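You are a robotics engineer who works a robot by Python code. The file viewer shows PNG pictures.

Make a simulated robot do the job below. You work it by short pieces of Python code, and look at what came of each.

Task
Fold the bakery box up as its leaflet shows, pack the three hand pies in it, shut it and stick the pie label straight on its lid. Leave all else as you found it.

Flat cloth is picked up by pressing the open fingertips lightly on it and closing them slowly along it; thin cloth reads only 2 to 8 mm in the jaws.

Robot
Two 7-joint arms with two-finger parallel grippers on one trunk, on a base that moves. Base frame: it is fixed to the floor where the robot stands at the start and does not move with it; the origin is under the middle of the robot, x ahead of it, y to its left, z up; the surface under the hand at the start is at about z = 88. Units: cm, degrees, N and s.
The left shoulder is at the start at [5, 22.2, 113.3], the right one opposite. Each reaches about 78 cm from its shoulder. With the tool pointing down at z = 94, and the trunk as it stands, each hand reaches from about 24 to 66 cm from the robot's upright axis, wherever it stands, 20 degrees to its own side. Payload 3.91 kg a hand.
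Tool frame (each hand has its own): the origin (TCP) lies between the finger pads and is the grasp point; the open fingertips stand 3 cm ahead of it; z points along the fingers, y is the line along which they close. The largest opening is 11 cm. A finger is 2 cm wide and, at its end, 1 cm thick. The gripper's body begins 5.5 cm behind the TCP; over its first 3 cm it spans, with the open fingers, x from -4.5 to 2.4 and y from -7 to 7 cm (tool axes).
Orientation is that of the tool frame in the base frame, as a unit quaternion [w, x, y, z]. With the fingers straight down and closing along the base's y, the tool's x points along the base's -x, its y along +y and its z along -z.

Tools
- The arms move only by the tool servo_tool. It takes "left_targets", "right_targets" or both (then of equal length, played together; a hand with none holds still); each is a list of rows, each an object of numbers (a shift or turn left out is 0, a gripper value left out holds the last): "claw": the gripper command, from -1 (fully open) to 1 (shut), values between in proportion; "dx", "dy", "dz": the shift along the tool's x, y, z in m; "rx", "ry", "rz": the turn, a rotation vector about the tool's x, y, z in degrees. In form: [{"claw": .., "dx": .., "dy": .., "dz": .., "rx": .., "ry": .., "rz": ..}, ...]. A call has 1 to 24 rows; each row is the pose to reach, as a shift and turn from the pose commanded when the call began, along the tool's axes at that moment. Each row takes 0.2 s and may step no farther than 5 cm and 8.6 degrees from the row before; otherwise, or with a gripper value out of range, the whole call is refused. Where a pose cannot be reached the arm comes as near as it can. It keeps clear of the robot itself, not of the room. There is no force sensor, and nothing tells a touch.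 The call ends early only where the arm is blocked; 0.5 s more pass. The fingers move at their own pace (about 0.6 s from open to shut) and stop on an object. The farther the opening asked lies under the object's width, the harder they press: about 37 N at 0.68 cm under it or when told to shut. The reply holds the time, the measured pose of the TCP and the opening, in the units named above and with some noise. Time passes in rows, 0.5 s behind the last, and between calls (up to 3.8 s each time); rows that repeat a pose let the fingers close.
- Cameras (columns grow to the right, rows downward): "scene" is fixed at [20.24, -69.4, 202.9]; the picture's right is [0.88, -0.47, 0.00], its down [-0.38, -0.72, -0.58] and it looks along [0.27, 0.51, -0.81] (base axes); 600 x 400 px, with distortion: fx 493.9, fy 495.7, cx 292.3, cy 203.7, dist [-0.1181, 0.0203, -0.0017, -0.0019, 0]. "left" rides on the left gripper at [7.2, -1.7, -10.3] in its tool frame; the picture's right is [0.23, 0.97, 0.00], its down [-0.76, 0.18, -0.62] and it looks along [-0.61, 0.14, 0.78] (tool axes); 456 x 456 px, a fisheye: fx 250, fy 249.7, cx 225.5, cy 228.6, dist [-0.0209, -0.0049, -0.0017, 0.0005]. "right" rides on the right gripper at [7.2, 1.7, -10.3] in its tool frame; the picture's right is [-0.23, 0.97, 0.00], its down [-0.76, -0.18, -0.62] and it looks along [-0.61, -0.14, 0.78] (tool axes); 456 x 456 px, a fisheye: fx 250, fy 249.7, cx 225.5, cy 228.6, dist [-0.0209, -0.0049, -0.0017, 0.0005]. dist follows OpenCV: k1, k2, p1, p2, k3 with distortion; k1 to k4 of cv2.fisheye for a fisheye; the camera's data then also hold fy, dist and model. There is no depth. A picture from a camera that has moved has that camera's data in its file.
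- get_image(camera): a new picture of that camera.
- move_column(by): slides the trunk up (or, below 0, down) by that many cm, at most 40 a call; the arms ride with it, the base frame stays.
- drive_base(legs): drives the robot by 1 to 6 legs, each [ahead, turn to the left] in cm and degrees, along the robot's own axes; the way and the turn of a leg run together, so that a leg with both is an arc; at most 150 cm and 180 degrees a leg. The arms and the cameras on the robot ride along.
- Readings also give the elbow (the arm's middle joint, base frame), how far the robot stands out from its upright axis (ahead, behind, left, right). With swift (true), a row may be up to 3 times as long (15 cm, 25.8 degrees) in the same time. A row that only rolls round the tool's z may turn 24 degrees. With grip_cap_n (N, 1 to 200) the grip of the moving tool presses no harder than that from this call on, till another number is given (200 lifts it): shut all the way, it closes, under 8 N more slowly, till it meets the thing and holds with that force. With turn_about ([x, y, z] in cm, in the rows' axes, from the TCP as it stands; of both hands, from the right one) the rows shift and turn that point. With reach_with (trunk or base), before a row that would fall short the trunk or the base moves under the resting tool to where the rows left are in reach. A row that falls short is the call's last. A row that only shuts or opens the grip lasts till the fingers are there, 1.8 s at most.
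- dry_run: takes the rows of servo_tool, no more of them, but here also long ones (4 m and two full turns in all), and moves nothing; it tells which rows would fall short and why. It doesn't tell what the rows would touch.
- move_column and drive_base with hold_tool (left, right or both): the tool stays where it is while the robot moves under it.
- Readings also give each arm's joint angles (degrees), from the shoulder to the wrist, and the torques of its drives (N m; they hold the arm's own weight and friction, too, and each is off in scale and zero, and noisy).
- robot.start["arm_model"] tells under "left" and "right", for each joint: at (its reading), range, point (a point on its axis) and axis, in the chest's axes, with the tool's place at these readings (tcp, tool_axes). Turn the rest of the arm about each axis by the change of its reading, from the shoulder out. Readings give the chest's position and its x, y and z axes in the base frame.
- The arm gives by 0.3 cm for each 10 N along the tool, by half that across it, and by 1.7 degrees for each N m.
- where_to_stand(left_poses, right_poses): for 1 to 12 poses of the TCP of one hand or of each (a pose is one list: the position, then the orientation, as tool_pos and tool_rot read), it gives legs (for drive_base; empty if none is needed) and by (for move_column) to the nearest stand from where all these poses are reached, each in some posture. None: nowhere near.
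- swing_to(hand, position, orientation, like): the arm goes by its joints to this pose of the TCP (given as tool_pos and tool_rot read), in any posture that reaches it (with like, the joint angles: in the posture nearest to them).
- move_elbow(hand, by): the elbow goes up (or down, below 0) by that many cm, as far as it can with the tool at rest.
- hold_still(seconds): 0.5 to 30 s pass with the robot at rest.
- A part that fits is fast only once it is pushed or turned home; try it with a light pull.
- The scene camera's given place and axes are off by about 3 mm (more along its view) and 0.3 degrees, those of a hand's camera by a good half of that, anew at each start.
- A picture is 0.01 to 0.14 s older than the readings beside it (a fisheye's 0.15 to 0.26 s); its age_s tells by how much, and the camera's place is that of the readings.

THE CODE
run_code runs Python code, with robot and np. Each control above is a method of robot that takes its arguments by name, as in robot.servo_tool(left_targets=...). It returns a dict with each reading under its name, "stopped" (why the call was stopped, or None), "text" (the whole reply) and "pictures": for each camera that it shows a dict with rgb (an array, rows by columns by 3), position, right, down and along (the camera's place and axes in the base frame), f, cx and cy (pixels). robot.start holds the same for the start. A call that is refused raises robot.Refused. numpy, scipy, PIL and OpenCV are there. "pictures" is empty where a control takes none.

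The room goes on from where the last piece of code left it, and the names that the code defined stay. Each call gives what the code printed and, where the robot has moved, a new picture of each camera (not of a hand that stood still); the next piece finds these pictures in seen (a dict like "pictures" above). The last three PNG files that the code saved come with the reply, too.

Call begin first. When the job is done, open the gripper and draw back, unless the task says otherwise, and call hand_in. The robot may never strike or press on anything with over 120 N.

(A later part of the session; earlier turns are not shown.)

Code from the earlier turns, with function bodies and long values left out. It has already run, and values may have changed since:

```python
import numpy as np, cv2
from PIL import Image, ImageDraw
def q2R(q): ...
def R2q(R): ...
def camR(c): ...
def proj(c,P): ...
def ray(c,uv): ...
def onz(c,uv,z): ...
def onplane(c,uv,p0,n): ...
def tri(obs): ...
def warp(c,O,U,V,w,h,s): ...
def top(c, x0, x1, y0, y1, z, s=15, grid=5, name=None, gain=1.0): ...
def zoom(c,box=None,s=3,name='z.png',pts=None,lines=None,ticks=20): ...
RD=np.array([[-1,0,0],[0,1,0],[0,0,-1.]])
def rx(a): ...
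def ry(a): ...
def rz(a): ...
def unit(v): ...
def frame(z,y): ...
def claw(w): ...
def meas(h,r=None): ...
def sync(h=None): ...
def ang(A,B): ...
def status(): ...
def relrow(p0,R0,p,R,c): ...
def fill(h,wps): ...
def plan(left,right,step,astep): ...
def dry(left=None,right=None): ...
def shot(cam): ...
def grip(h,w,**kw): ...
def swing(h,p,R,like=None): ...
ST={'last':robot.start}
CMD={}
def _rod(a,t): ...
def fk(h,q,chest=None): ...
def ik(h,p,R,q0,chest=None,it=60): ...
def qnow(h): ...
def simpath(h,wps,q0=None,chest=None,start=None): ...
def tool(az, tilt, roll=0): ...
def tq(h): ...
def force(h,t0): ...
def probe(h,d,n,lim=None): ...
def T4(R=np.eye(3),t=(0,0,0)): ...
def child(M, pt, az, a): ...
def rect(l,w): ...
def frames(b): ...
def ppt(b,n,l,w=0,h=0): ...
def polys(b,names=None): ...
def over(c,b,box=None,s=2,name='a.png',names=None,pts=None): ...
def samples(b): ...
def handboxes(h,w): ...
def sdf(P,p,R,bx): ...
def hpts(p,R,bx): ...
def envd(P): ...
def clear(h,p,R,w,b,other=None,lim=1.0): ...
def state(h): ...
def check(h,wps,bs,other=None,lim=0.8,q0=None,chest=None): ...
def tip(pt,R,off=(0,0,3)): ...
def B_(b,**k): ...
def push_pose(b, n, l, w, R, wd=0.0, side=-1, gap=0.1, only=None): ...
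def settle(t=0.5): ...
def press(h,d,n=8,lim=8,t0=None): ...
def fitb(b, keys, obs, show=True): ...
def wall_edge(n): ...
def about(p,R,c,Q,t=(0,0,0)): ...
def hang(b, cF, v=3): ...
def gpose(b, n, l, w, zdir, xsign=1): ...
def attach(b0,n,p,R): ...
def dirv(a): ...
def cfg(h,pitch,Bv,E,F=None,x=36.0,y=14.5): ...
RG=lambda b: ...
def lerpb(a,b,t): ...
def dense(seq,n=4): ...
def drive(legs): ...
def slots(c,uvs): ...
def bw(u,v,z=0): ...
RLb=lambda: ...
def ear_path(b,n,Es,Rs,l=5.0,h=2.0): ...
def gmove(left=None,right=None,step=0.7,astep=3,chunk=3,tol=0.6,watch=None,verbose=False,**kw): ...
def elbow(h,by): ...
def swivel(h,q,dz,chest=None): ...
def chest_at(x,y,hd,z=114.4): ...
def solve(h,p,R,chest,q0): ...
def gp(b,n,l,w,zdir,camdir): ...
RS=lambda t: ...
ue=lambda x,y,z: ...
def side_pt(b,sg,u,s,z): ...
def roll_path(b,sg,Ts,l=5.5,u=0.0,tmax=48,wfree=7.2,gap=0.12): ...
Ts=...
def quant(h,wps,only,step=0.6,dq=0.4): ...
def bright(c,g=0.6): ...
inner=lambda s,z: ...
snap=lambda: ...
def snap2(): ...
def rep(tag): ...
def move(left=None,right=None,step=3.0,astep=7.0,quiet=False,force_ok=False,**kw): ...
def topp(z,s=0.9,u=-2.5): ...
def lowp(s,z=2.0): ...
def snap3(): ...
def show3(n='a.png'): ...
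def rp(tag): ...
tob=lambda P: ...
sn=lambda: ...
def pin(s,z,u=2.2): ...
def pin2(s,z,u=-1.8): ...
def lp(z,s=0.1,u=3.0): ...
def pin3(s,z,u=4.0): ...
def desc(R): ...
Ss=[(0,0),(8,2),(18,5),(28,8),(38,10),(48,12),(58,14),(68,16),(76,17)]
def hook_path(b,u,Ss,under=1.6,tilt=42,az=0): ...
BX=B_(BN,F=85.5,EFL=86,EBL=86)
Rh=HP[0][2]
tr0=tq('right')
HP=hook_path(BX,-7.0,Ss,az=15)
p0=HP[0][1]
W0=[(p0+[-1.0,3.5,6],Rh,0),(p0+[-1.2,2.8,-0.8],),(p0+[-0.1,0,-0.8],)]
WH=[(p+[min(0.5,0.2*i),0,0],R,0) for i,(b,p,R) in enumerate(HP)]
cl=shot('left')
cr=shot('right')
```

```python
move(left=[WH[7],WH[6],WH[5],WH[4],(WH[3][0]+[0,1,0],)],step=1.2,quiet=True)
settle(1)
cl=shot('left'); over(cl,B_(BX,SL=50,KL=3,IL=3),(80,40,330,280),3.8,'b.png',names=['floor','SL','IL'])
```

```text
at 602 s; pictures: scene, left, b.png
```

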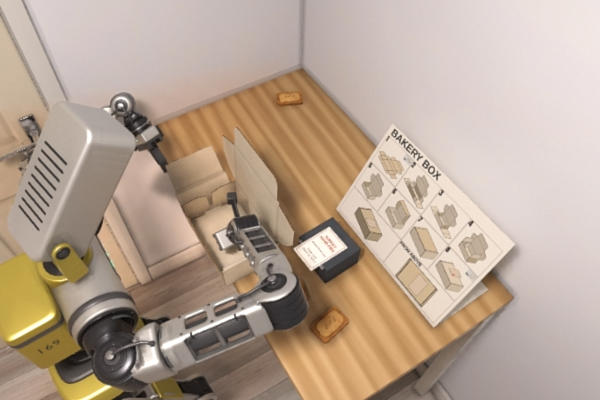

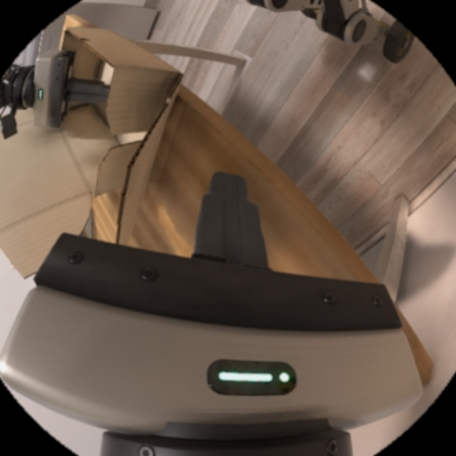

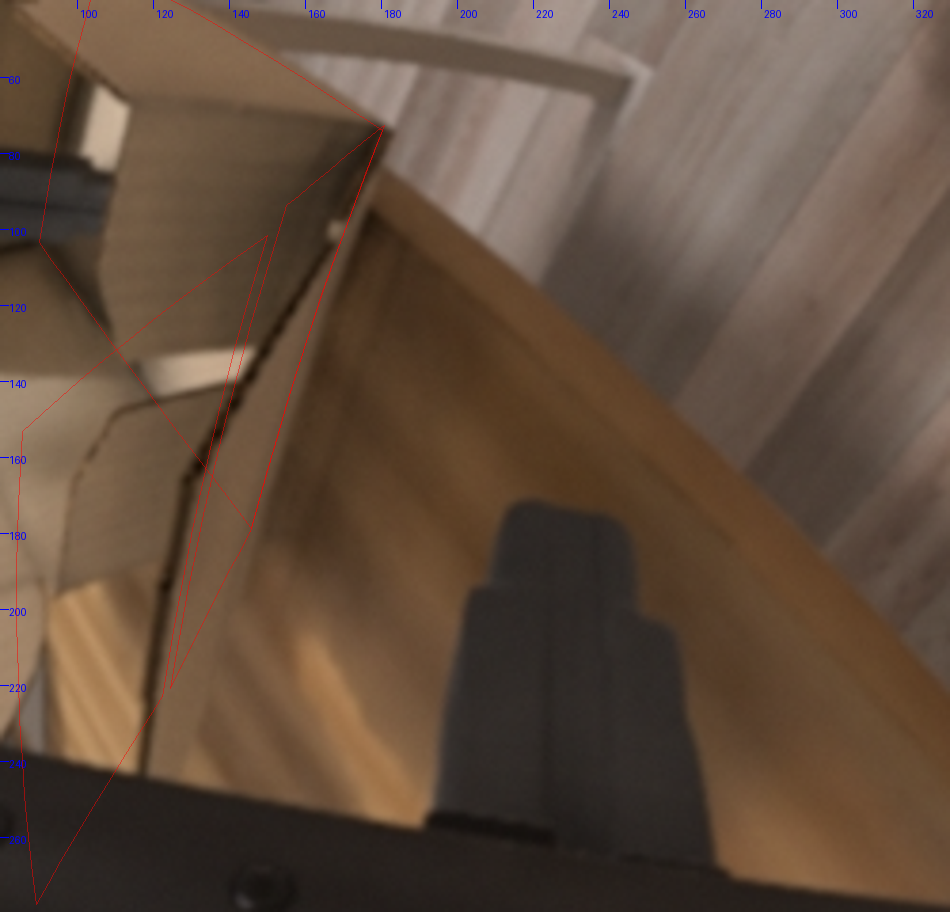

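```python
bf=fitb(B_(BX,SL=40,KL=4,IL=4),['SL','IL'],[(cl,(128.5,166),'IL',(7.75,7.1)),(cl,(167,101),'SL',(7.9,7.75))])
Ts2=[(30,6,None),(42,10,None),(52,14,None),(62,17,None),(72,19,None),(82,21,None),(89,26,None)]+Ts[4:]
RP=roll_path(BX,+1,Ts2)
WP=[(p,R,w) for b,p,R,w,t in RP]
W0=[(CMD['left'][0]+[0,4,-0.5],None,None),(WP[0][0]+[-5,1.5,0],WP[0][1],7.2),WP[0]]
q=check('left',W0+WP[1:8],[bf]*3+[r[0] for r in RP[1:8]],lim=1.2)
```

```text
{'SL': 42.26, 'IL': -0.13} res [-0.4  1.4  1.1 -3.2]
0 [31.  31.7 96. ]  [  -5   60   21  101  -77   96 -159] el [  0  39 102] {}
1 [32.6 30.9 94.2]  [  13   50   11   88  -81  112 -172] el [ 6 36 98] {'f+:table': 0.7}
2 [37.6 29.4 94.2]  [  26   46    1   81  -86  111 -172] el [10 35 99] {'f+:table': 0.7}
3 [37.7 27.4 96.9]  [  27   46    1   86  -84  111 -165] el [11 35 99] {'f-:IL': 0.2}
4 [37.9 25.2 98.8]  [  28   44    1   91  -83  111 -159] el [11 35 99] {'f-:IL': 0.3}
5 [ 38.   22.7 100.1]  [  30   43   -1   95  -82  110 -154] el [12 34 98] {'f-:IL': 0.2}
6 [ 38.2  20.1 100.9]  [  31   41   -2   98  -83  109 -149] el [13 34 98] {'f-:IL': 0.2}
7 [ 38.4  17.4 101.1]  [  31   39   -4  102  -84  107 -145] el [14 33 98] {'f-:IL': 0.2}
8 [ 38.6  15.1 100.9]  [  31   37   -6  104  -86  106 -143] el [14 32 97] {'f-:IL': 0.2}
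9 [ 38.7  14.  100.4]  [  31   36   -7  105  -87  104 -142] el [14 31 97] {'f-:IL': 0.2}
at 602 s; pictures: none, as the robot has not moved
```

```python
Ts2[0]=(34,7,None)
RP=roll_path(BX,+1,Ts2); WP=[(p,R,w) for b,p,R,w,t in RP]
Rmid=rz(8)@WP[0][1]
W0=[(CMD['left'][0]+[0,3,0],None,None),(WP[0][0]+[-5,1.0,0.3],Rmid,7.2),(WP[0][0]+[0,0.3,0.2],rz(4)@WP[0][1],7.2)]
q=check('left',W0,bf,lim=1.5)
move(left=W0,step=1.5,quiet=True)
ok=gmove(left=WP[1:7],step=0.8,chunk=4)
cl=shot('left'); over(cl,RP[6][0],None,2,'b.png',names=['floor','SL','IL','EFL','EBL'])
cr=shot('right'); over(cr,RP[6][0],None,2,'a.png',names=['floor','SL','IL','EFL','EBL'])
```

```text
0 [31.  30.7 96.5]  [  -5   60   21  104  -77   96 -157] el [  0  39 102] {}
1 [32.6 29.8 95.4]  [   4   59   10   96  -72   97 -165] el [  2  38 101] {}
2 [37.6 29.1 95.3]  [  24   55   -7   84  -76  100 -168] el [  8  38 101] {}
done, worst lag 0.22
at 611 s; pictures: scene, left, b.png, a.png
```

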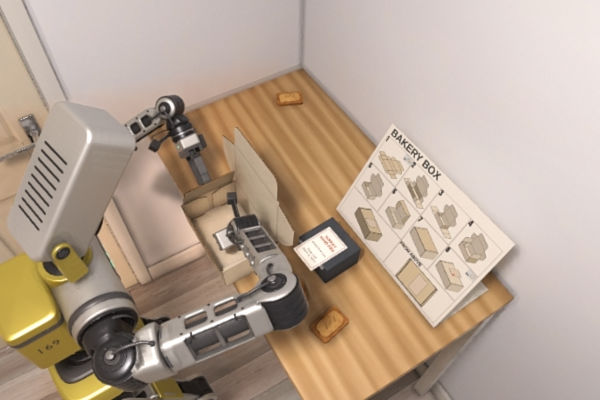

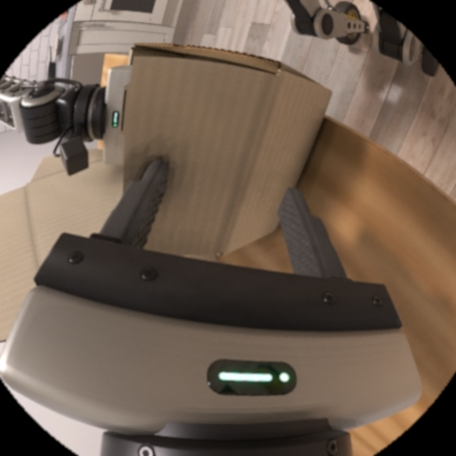

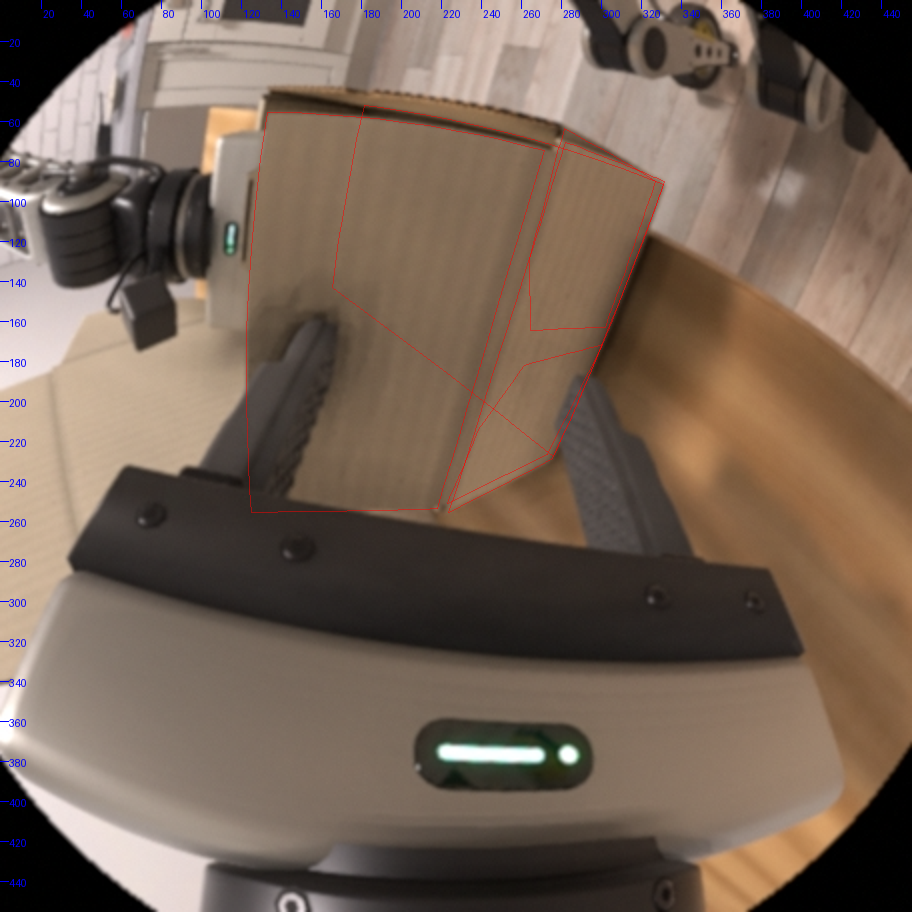

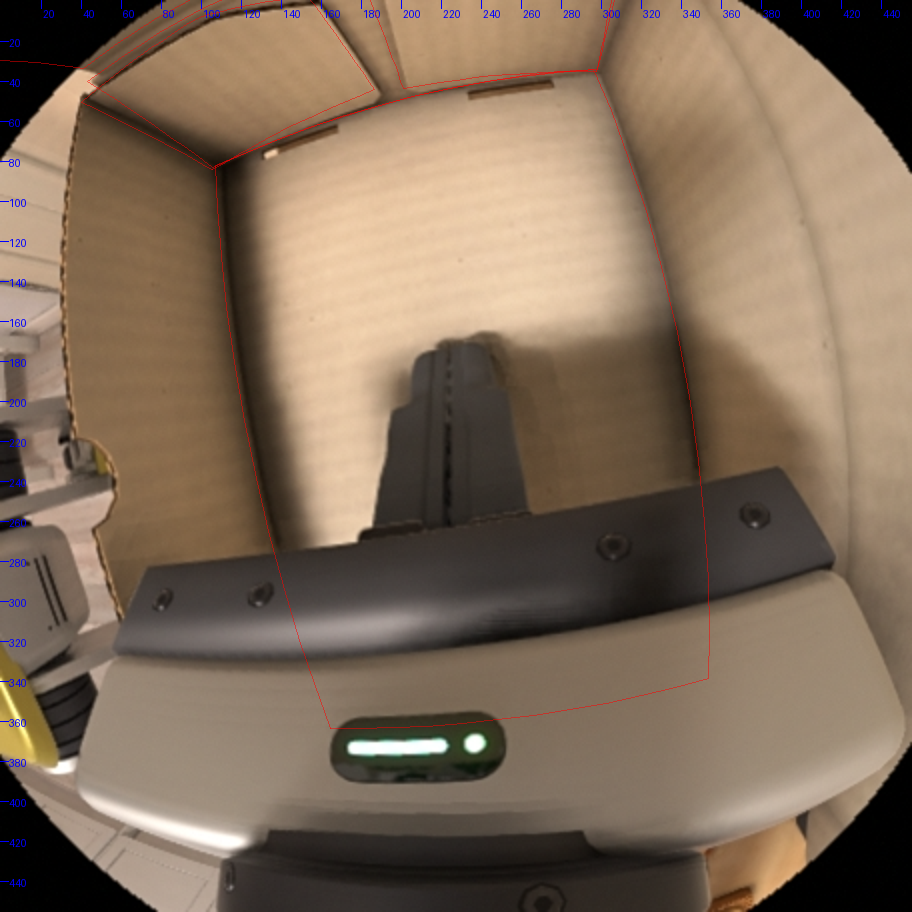

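```python
rows=quant('left',WP[7:13],only=-1)
print(len(rows))
ok=gmove(left=rows,step=9,astep=8,chunk=3)
cl=shot('left'); over(cl,RP[12][0],None,2,'b.png',names=['floor','SL','IL','F','B'])
cr=shot('right'); over(cr,RP[12][0],None,2,'a.png',names=['floor','SL','IL'])
print(Ts2[12])
```

```text
16
done, worst lag 0.37
(90, 105, 4.5)
at 617 s; pictures: scene, left, b.png, a.png
```

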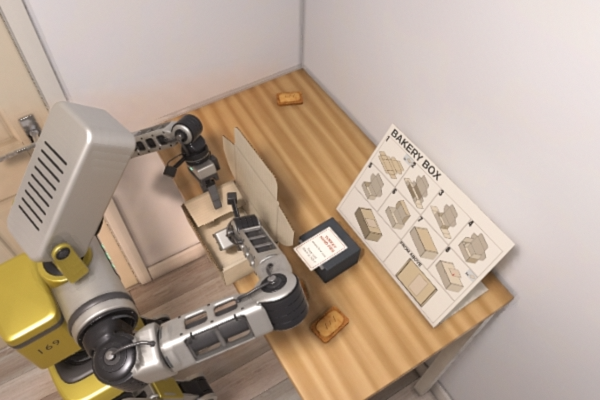

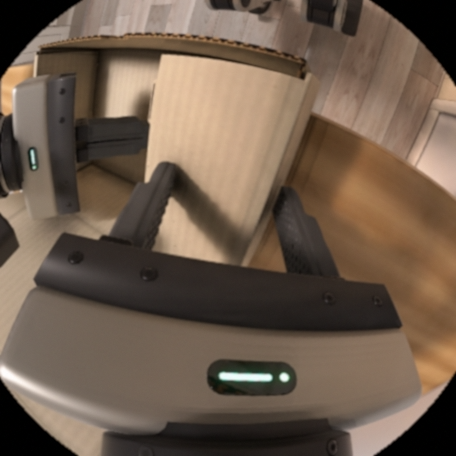

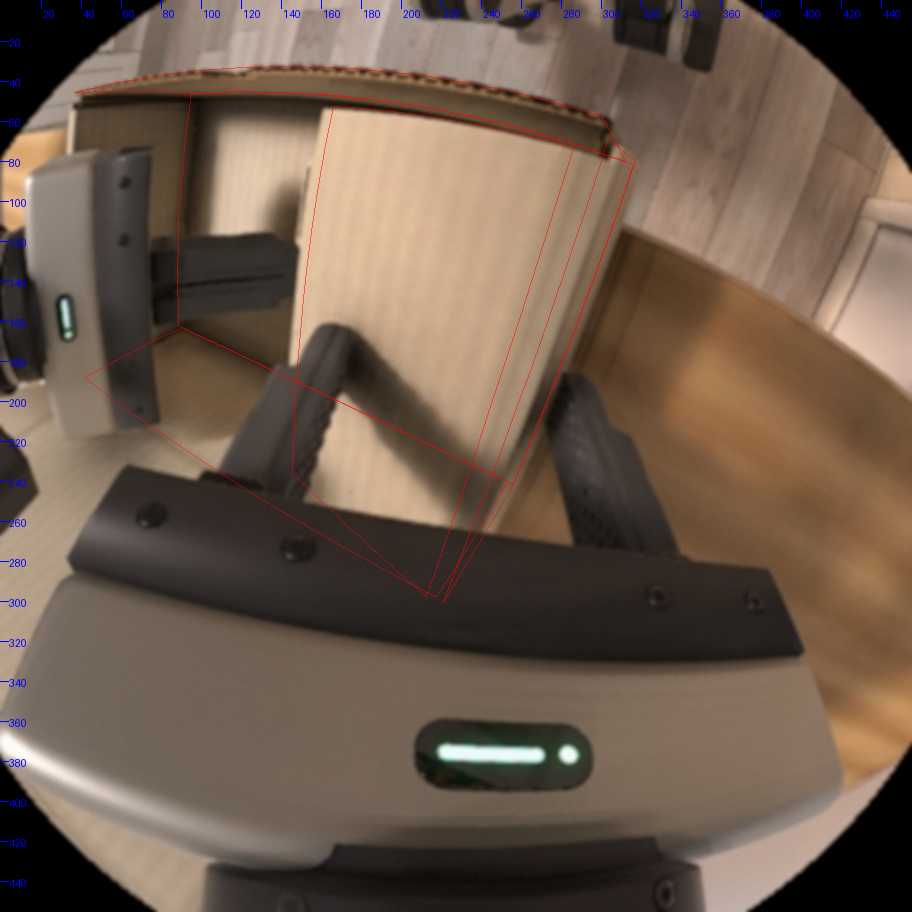

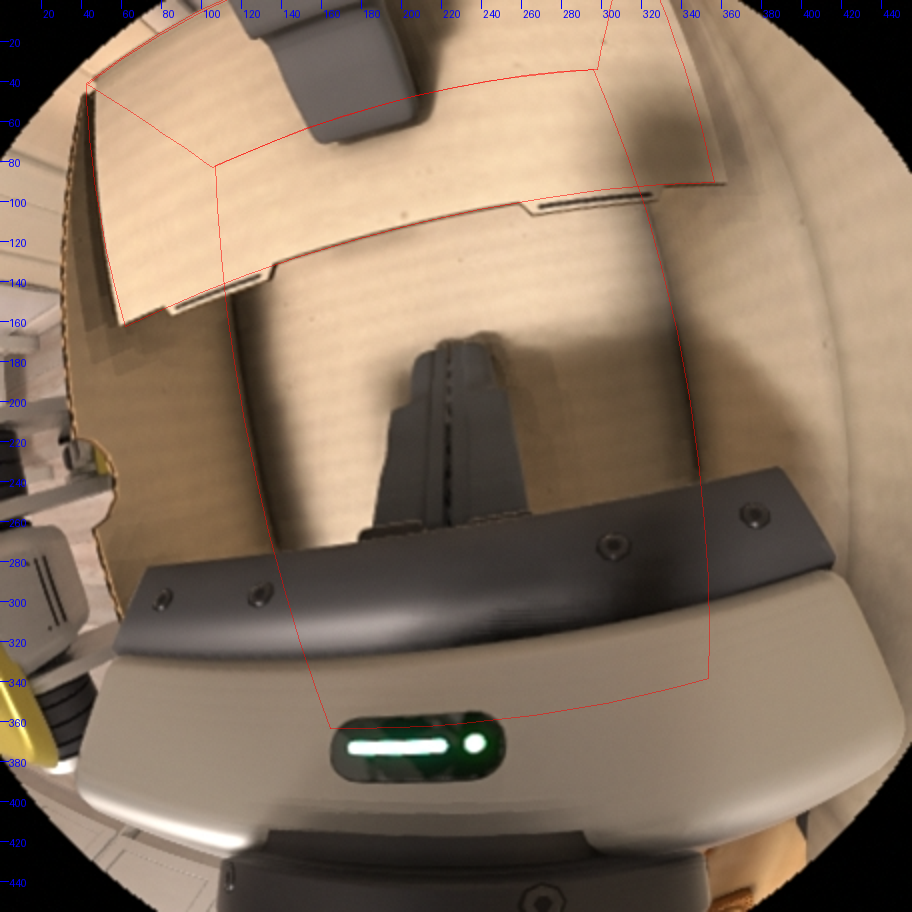

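```python
rows=quant('left',WP[13:],only=-1)
ok=gmove(left=rows,step=9,astep=8,chunk=3)
status()
cl=shot('left'); over(cl,RP[-1][0],None,2,'b.png',names=['floor','SL','IL','F','B'])
cr=shot('right'); zoom(bright(cr,0.7),(20,0,340,140),3.2,'a.png')
```

```text
done, worst lag 0.45
left p [38.84 11.54 94.1 ] err [ 0.03 -0.26  0.43] ang 1.1 w 2.42 q [57.9, 42.8, -56.6, 110.4, -105.6, 102.0, -124.3] elb [19.59, 33.74, 105.24]
right p [39.75 -0.24 91.25] err [ 0.1  -0.    0.58] ang 0.7 w 0.0 q [101.4, 17.6, -121.4, 101.4, -75.0, 28.7, -14.5] elb [36.61, -35.67, 120.74]
t 620.5 chest [-0.23, -10.34, 116.34] stopped None
at 621 s; pictures: scene, left, b.png, a.png
```

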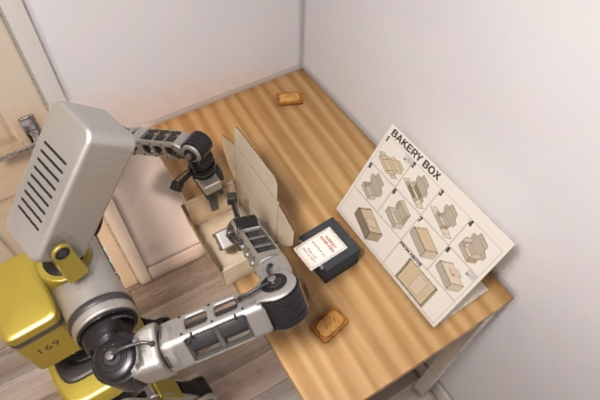

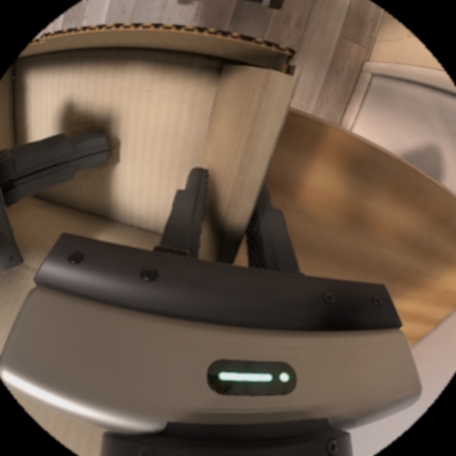

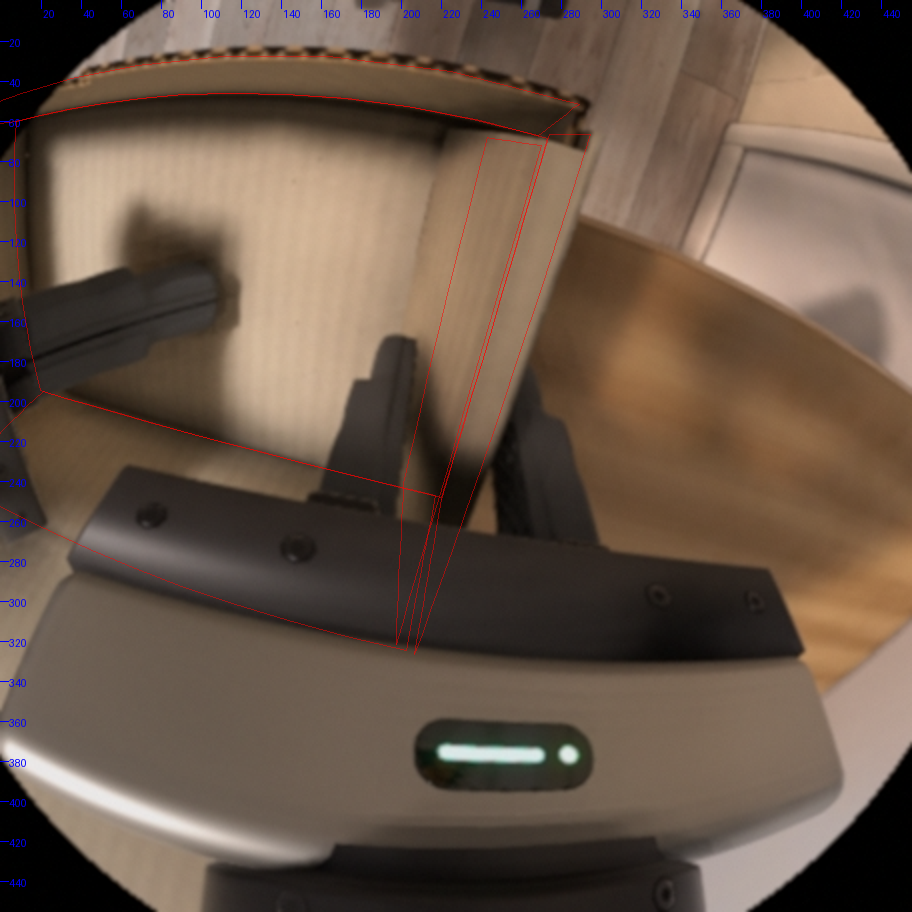

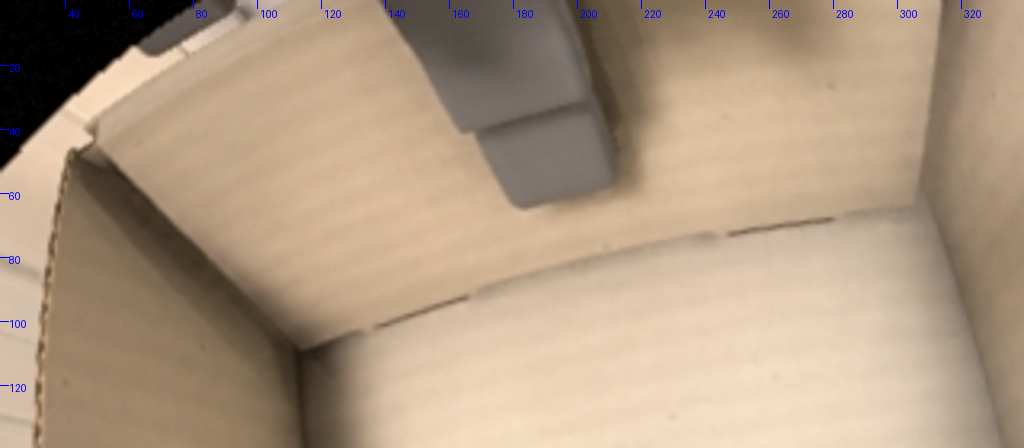

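```python
ims=[]
snr=lambda: ims.append(np.array(zoom(bright(shot('right'),0.7),(80,10,330,125),3.6,None,ticks=0)))
Rv=rz(BX['yaw'])@RD
pe=lambda w,z=2.6: tip(side_pt(BX,+1,0,-0.2,z),Rv,(0,w/2,3))
for w in (1.7,1.25,0.85):
    move(left=[(pe(max(w,0.9)),Rv,w),(None,None,w)],quiet=True,grip_cap_n=25); print(w,ST['last']['left_gripper_width'],(meas('left')[0]-CMD['left'][0]).round(2)); snr()
grip('left',0); snr(); print((meas('left')[0]-CMD['left'][0]).round(2))
Image.fromarray(np.vstack(ims)).save('a.png')
```

```text
1.7 2.32 [ 0.06 -0.22  0.38]
1.25 2.26 [ 0.08 -0.44  0.38]
0.85 2.29 [ 0.   -0.45  0.41]
left width 2.29
[ 0.   -0.45  0.41]
at 623 s; pictures: scene, left, a.png
```

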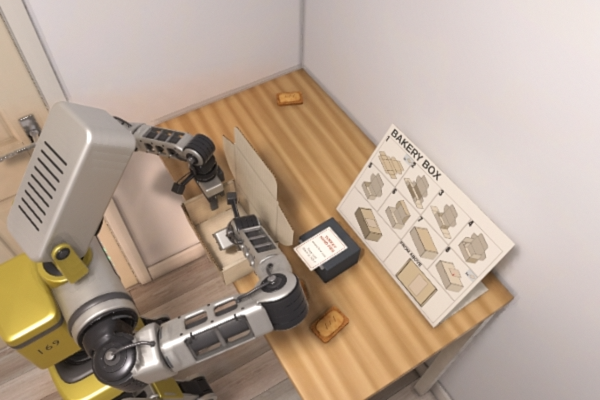

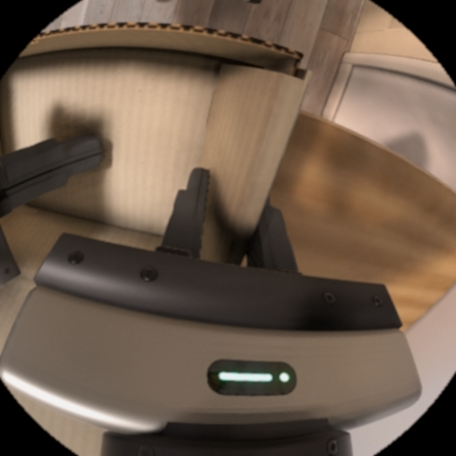

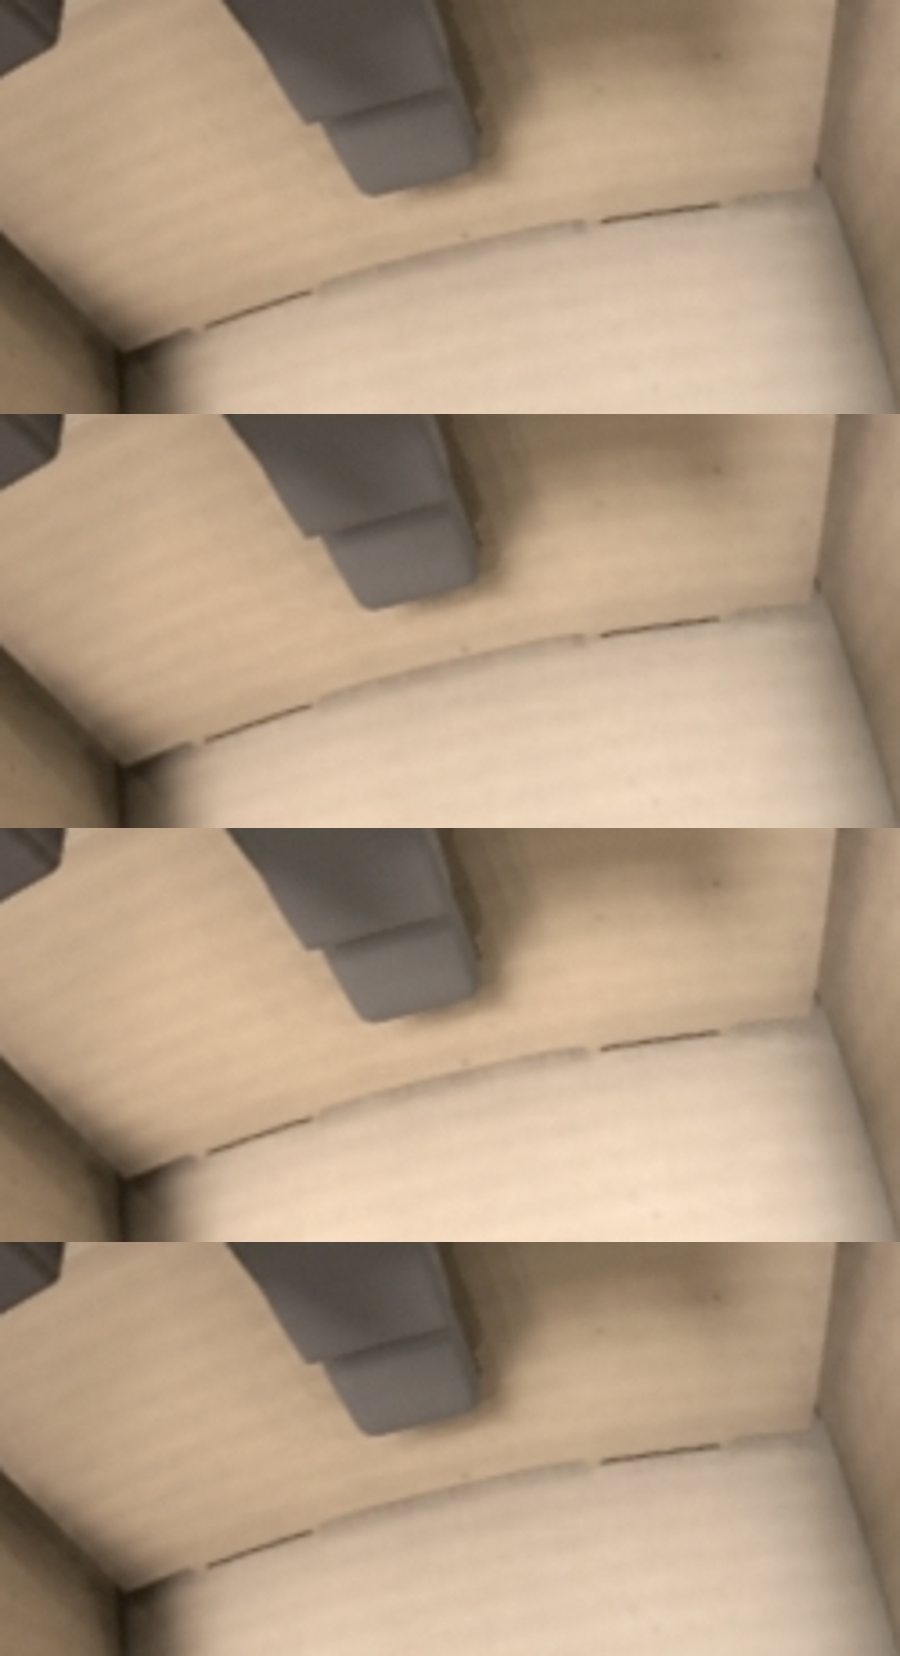

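```python
ims=[]
grip('left',0,grip_cap_n=10)
for i in range(5):
    move(left=[(CMD['left'][0]+[0,-0.1 if i<2 else 0,0.22],Rv,0),(None,None,0)],quiet=True); w=ST['last']['left_gripper_width']; print(w,(meas('left')[0]-CMD['left'][0]).round(2)); snr()
    if w<1.5: break
Image.fromarray(np.vstack(ims[-4:])).save('a.png')
```

```text
left width 2.31
2.31 [-0.01 -0.33  0.19]
2.31 [-0.01 -0.23 -0.02]
2.25 [-0.06 -0.11 -0.06]
2.2 [-0.03 -0.09 -0.27]
2.2 [ 0.01 -0.12 -0.4 ]
at 626 s; pictures: scene, left, a.png
```

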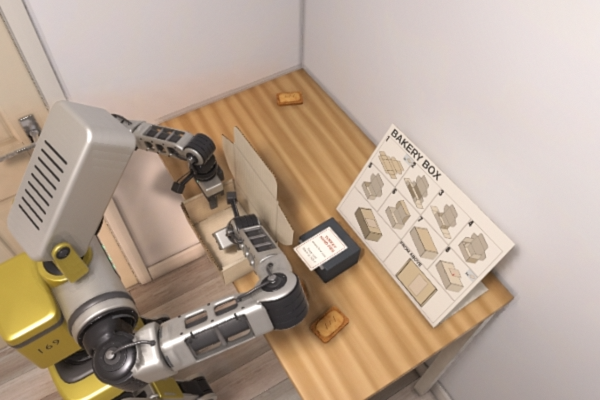

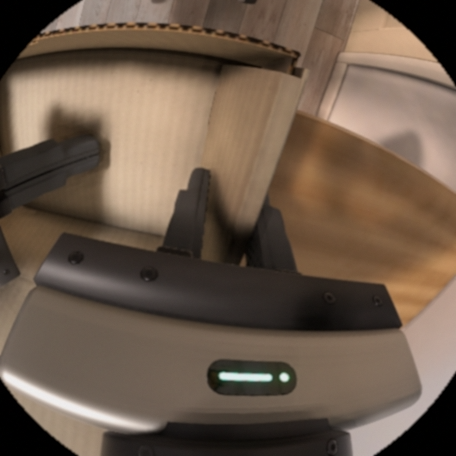

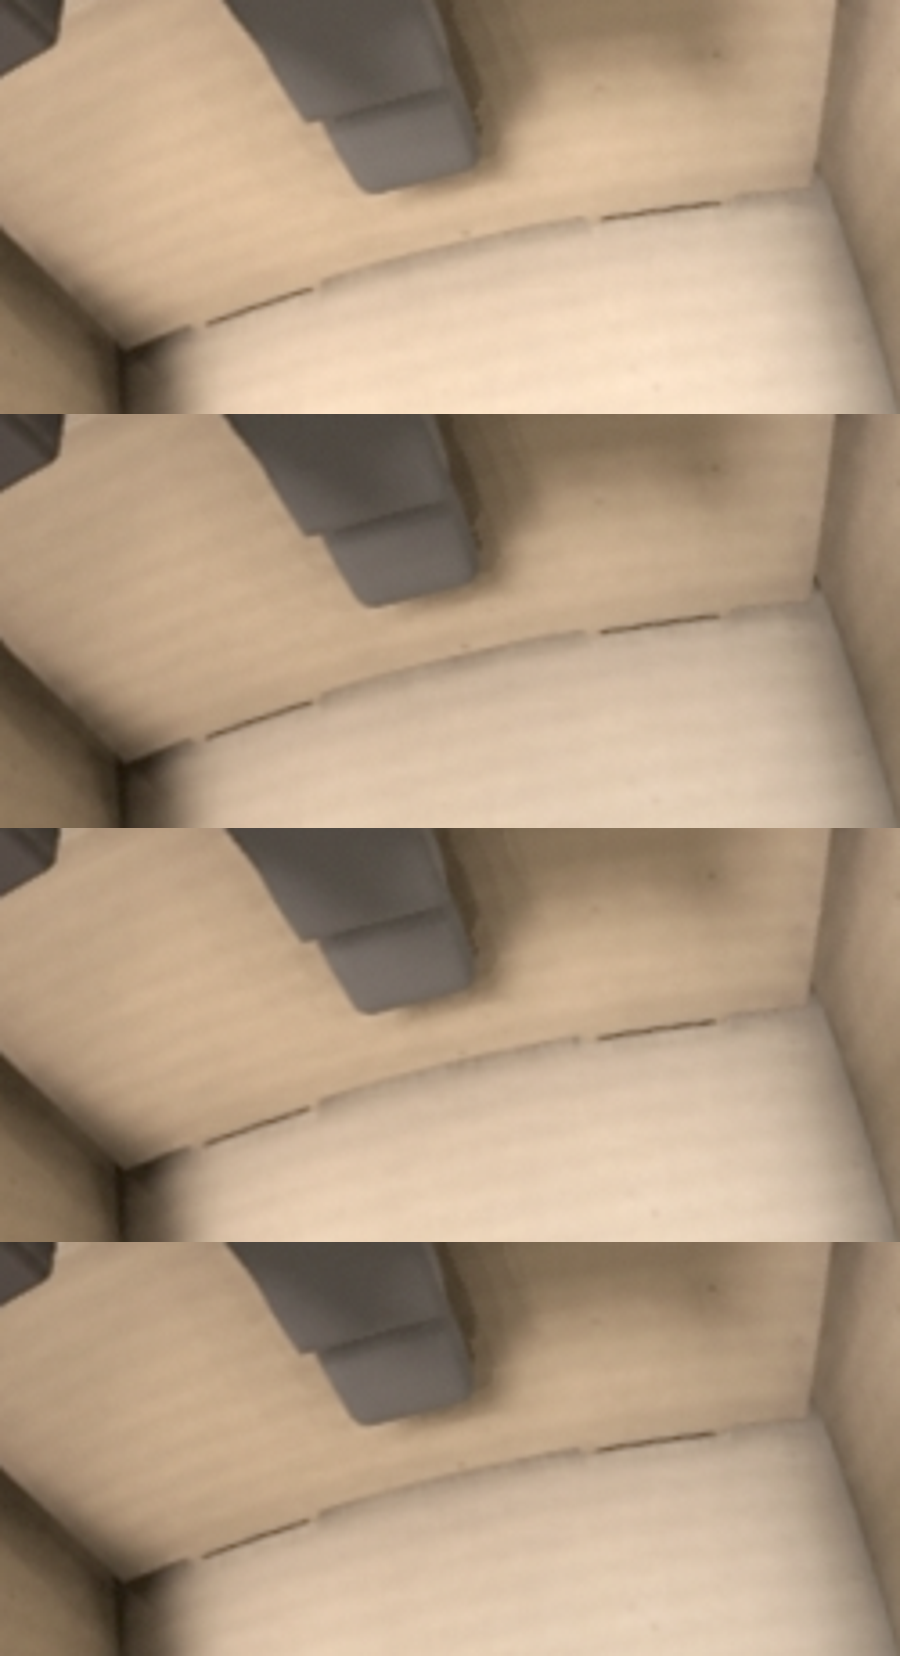

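```python
ims=[]
for cap in (20,30,38):
    r=grip('left',0,grip_cap_n=cap); settle(0.6); w=ST['last']['left_gripper_width']; print(cap,w,(meas('left')[0]-CMD['left'][0]).round(2),force('right',tr0).round(1)); snr()
    if w<1.2: break
Image.fromarray(np.vstack(ims[-4:])).save('a.png')
```

```text
left width 1.93
20 1.92 [-0.02 -0.05 -0.14] [-0.8  1.6 14.2]
left width 1.69
30 1.65 [-0.01 -0.02 -0.14] [-0.8 -0.2 14.5]
left width 1.65
38 1.66 [ 0.   -0.03 -0.14] [-0.7 -0.1 14.6]
at 630 s; pictures: scene, left, a.png
```

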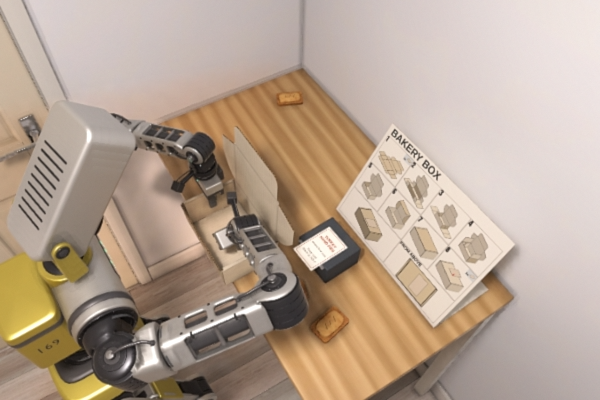

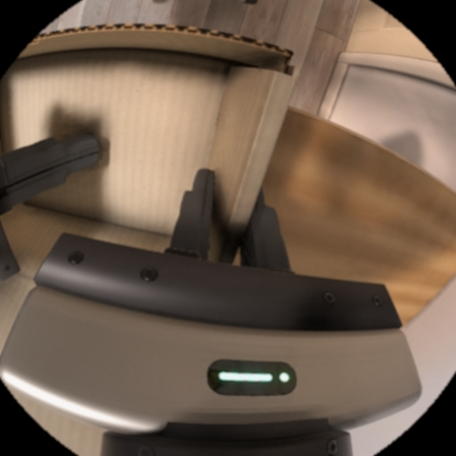

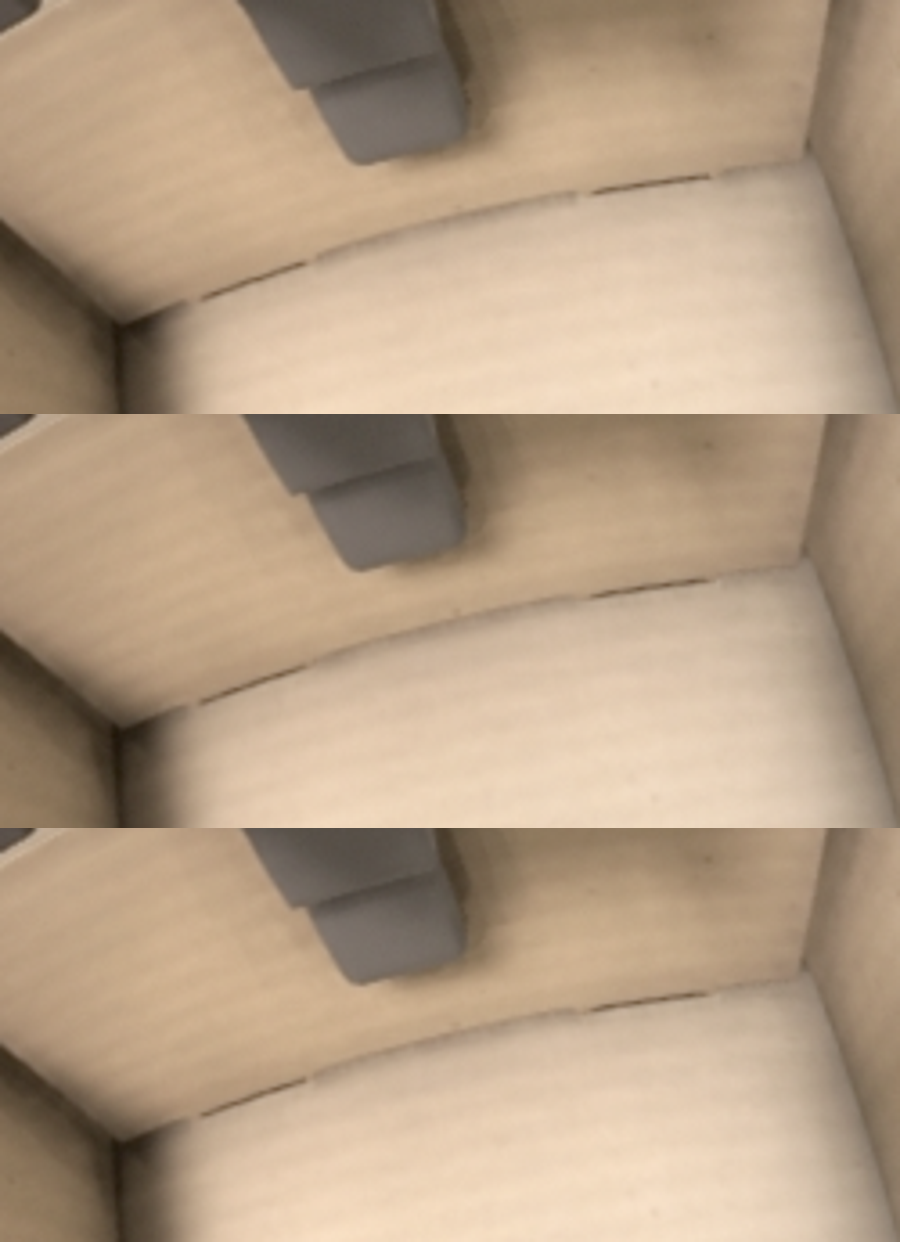

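```python
ims=[]
move(left=[(CMD['left'][0]+[0,-0.1,0],None,3.0),(None,None,3.0)],quiet=True); snr()
move(left=[(tip(side_pt(BX,+1,0,0.9,0.9),Rv),Rv,3.0)],step=0.8,quiet=True); print((meas('left')[0]-CMD['left'][0]).round(2)); snr()
r=grip('left',0,grip_cap_n=30); settle(0.6); print(ST['last']['left_gripper_width'],(meas('left')[0]-CMD['left'][0]).round(2)); snr()
Image.fromarray(np.vstack(ims[-4:])).save('a.png')
```

```text
[0.05 0.03 0.03]
left width 1.96
1.68 [0.01 0.41 0.19]
at 633 s; pictures: scene, left, a.png
```

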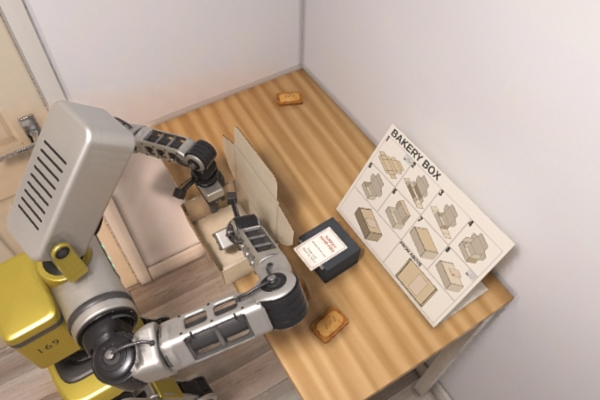

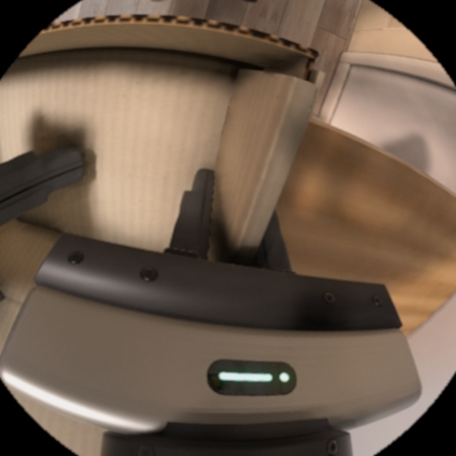

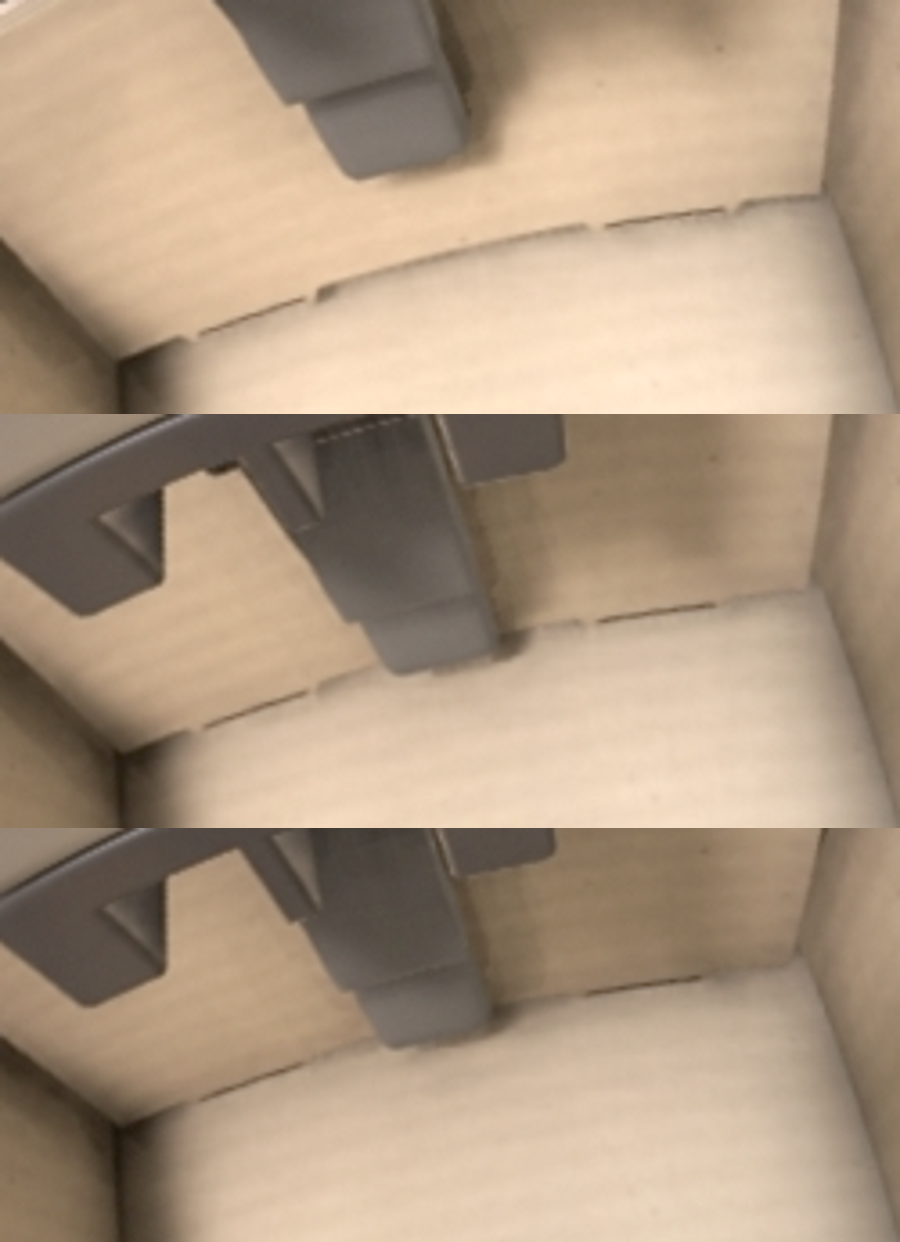

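```python
ims=[]
move(left=[(tip(side_pt(BX,+1,0,0.55,1.1),Rv),Rv,0),(None,None,0)],quiet=True,grip_cap_n=38); print(ST['last']['left_gripper_width'],(meas('left')[0]-CMD['left'][0]).round(2)); snr()
for i in range(3):
    w=ST['last']['left_gripper_width']
    if w<1.0: break
    move(left=[(None,None,w+0.35),(None,None,w+0.35)],quiet=True)
    r=grip('left',0); settle(0.6); print(ST['last']['left_gripper_width'],(meas('left')[0]-CMD['left'][0]).round(2)); snr()
Image.fromarray(np.vstack(ims[-4:])).save('a.png')
```

```text
0.89 [ 0.04  0.25 -0.1 ]
at 634 s; pictures: scene, left, a.png
```

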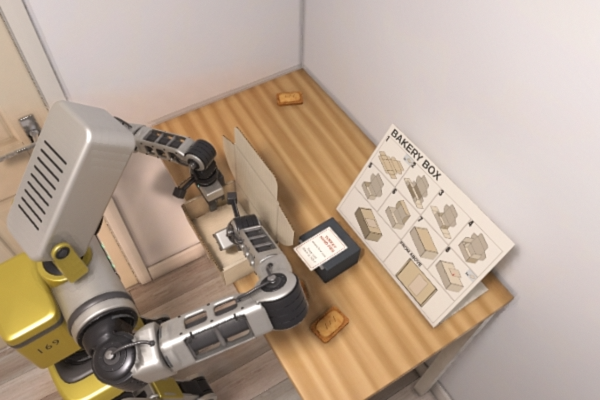

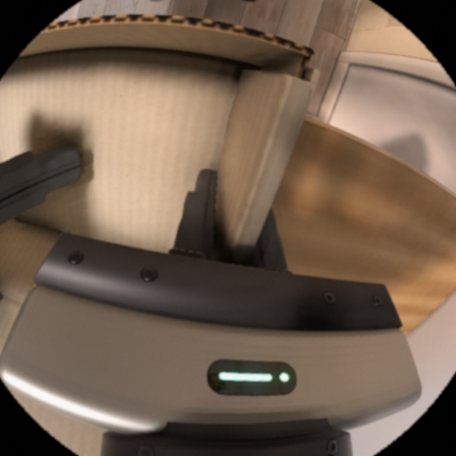

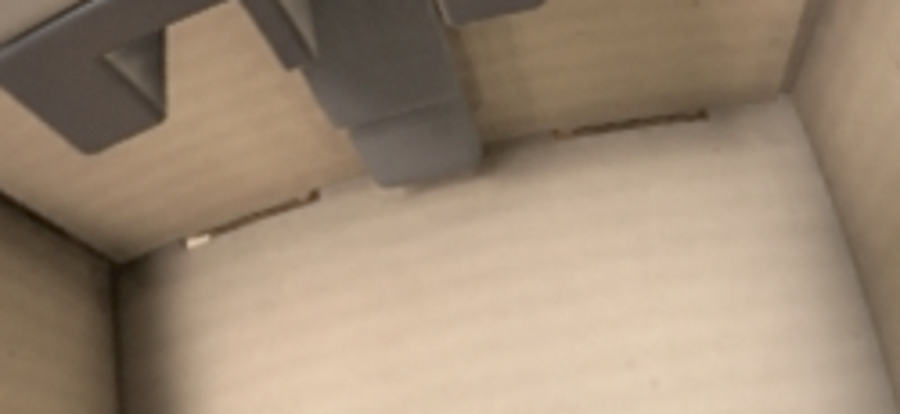

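```python
ims=[]
move(left=[(tip(side_pt(BX,+1,0,0.3,1.0),Rv),Rv,0),(None,None,0)],quiet=True); settle(3); snr()
grip('left',0,grip_cap_n=5); settle(1)
for w in (1.25,1.9,3.5):
    move(left=[(None,None,w),(None,None,w)],quiet=True); settle(0.5); print(ST['last']['left_gripper_width']); snr()
Image.fromarray(np.vstack(ims[-4:])).save('a.png')
```

```text
left width 0.96
1.25
1.91
3.52
at 643 s; pictures: scene, left, a.png
```

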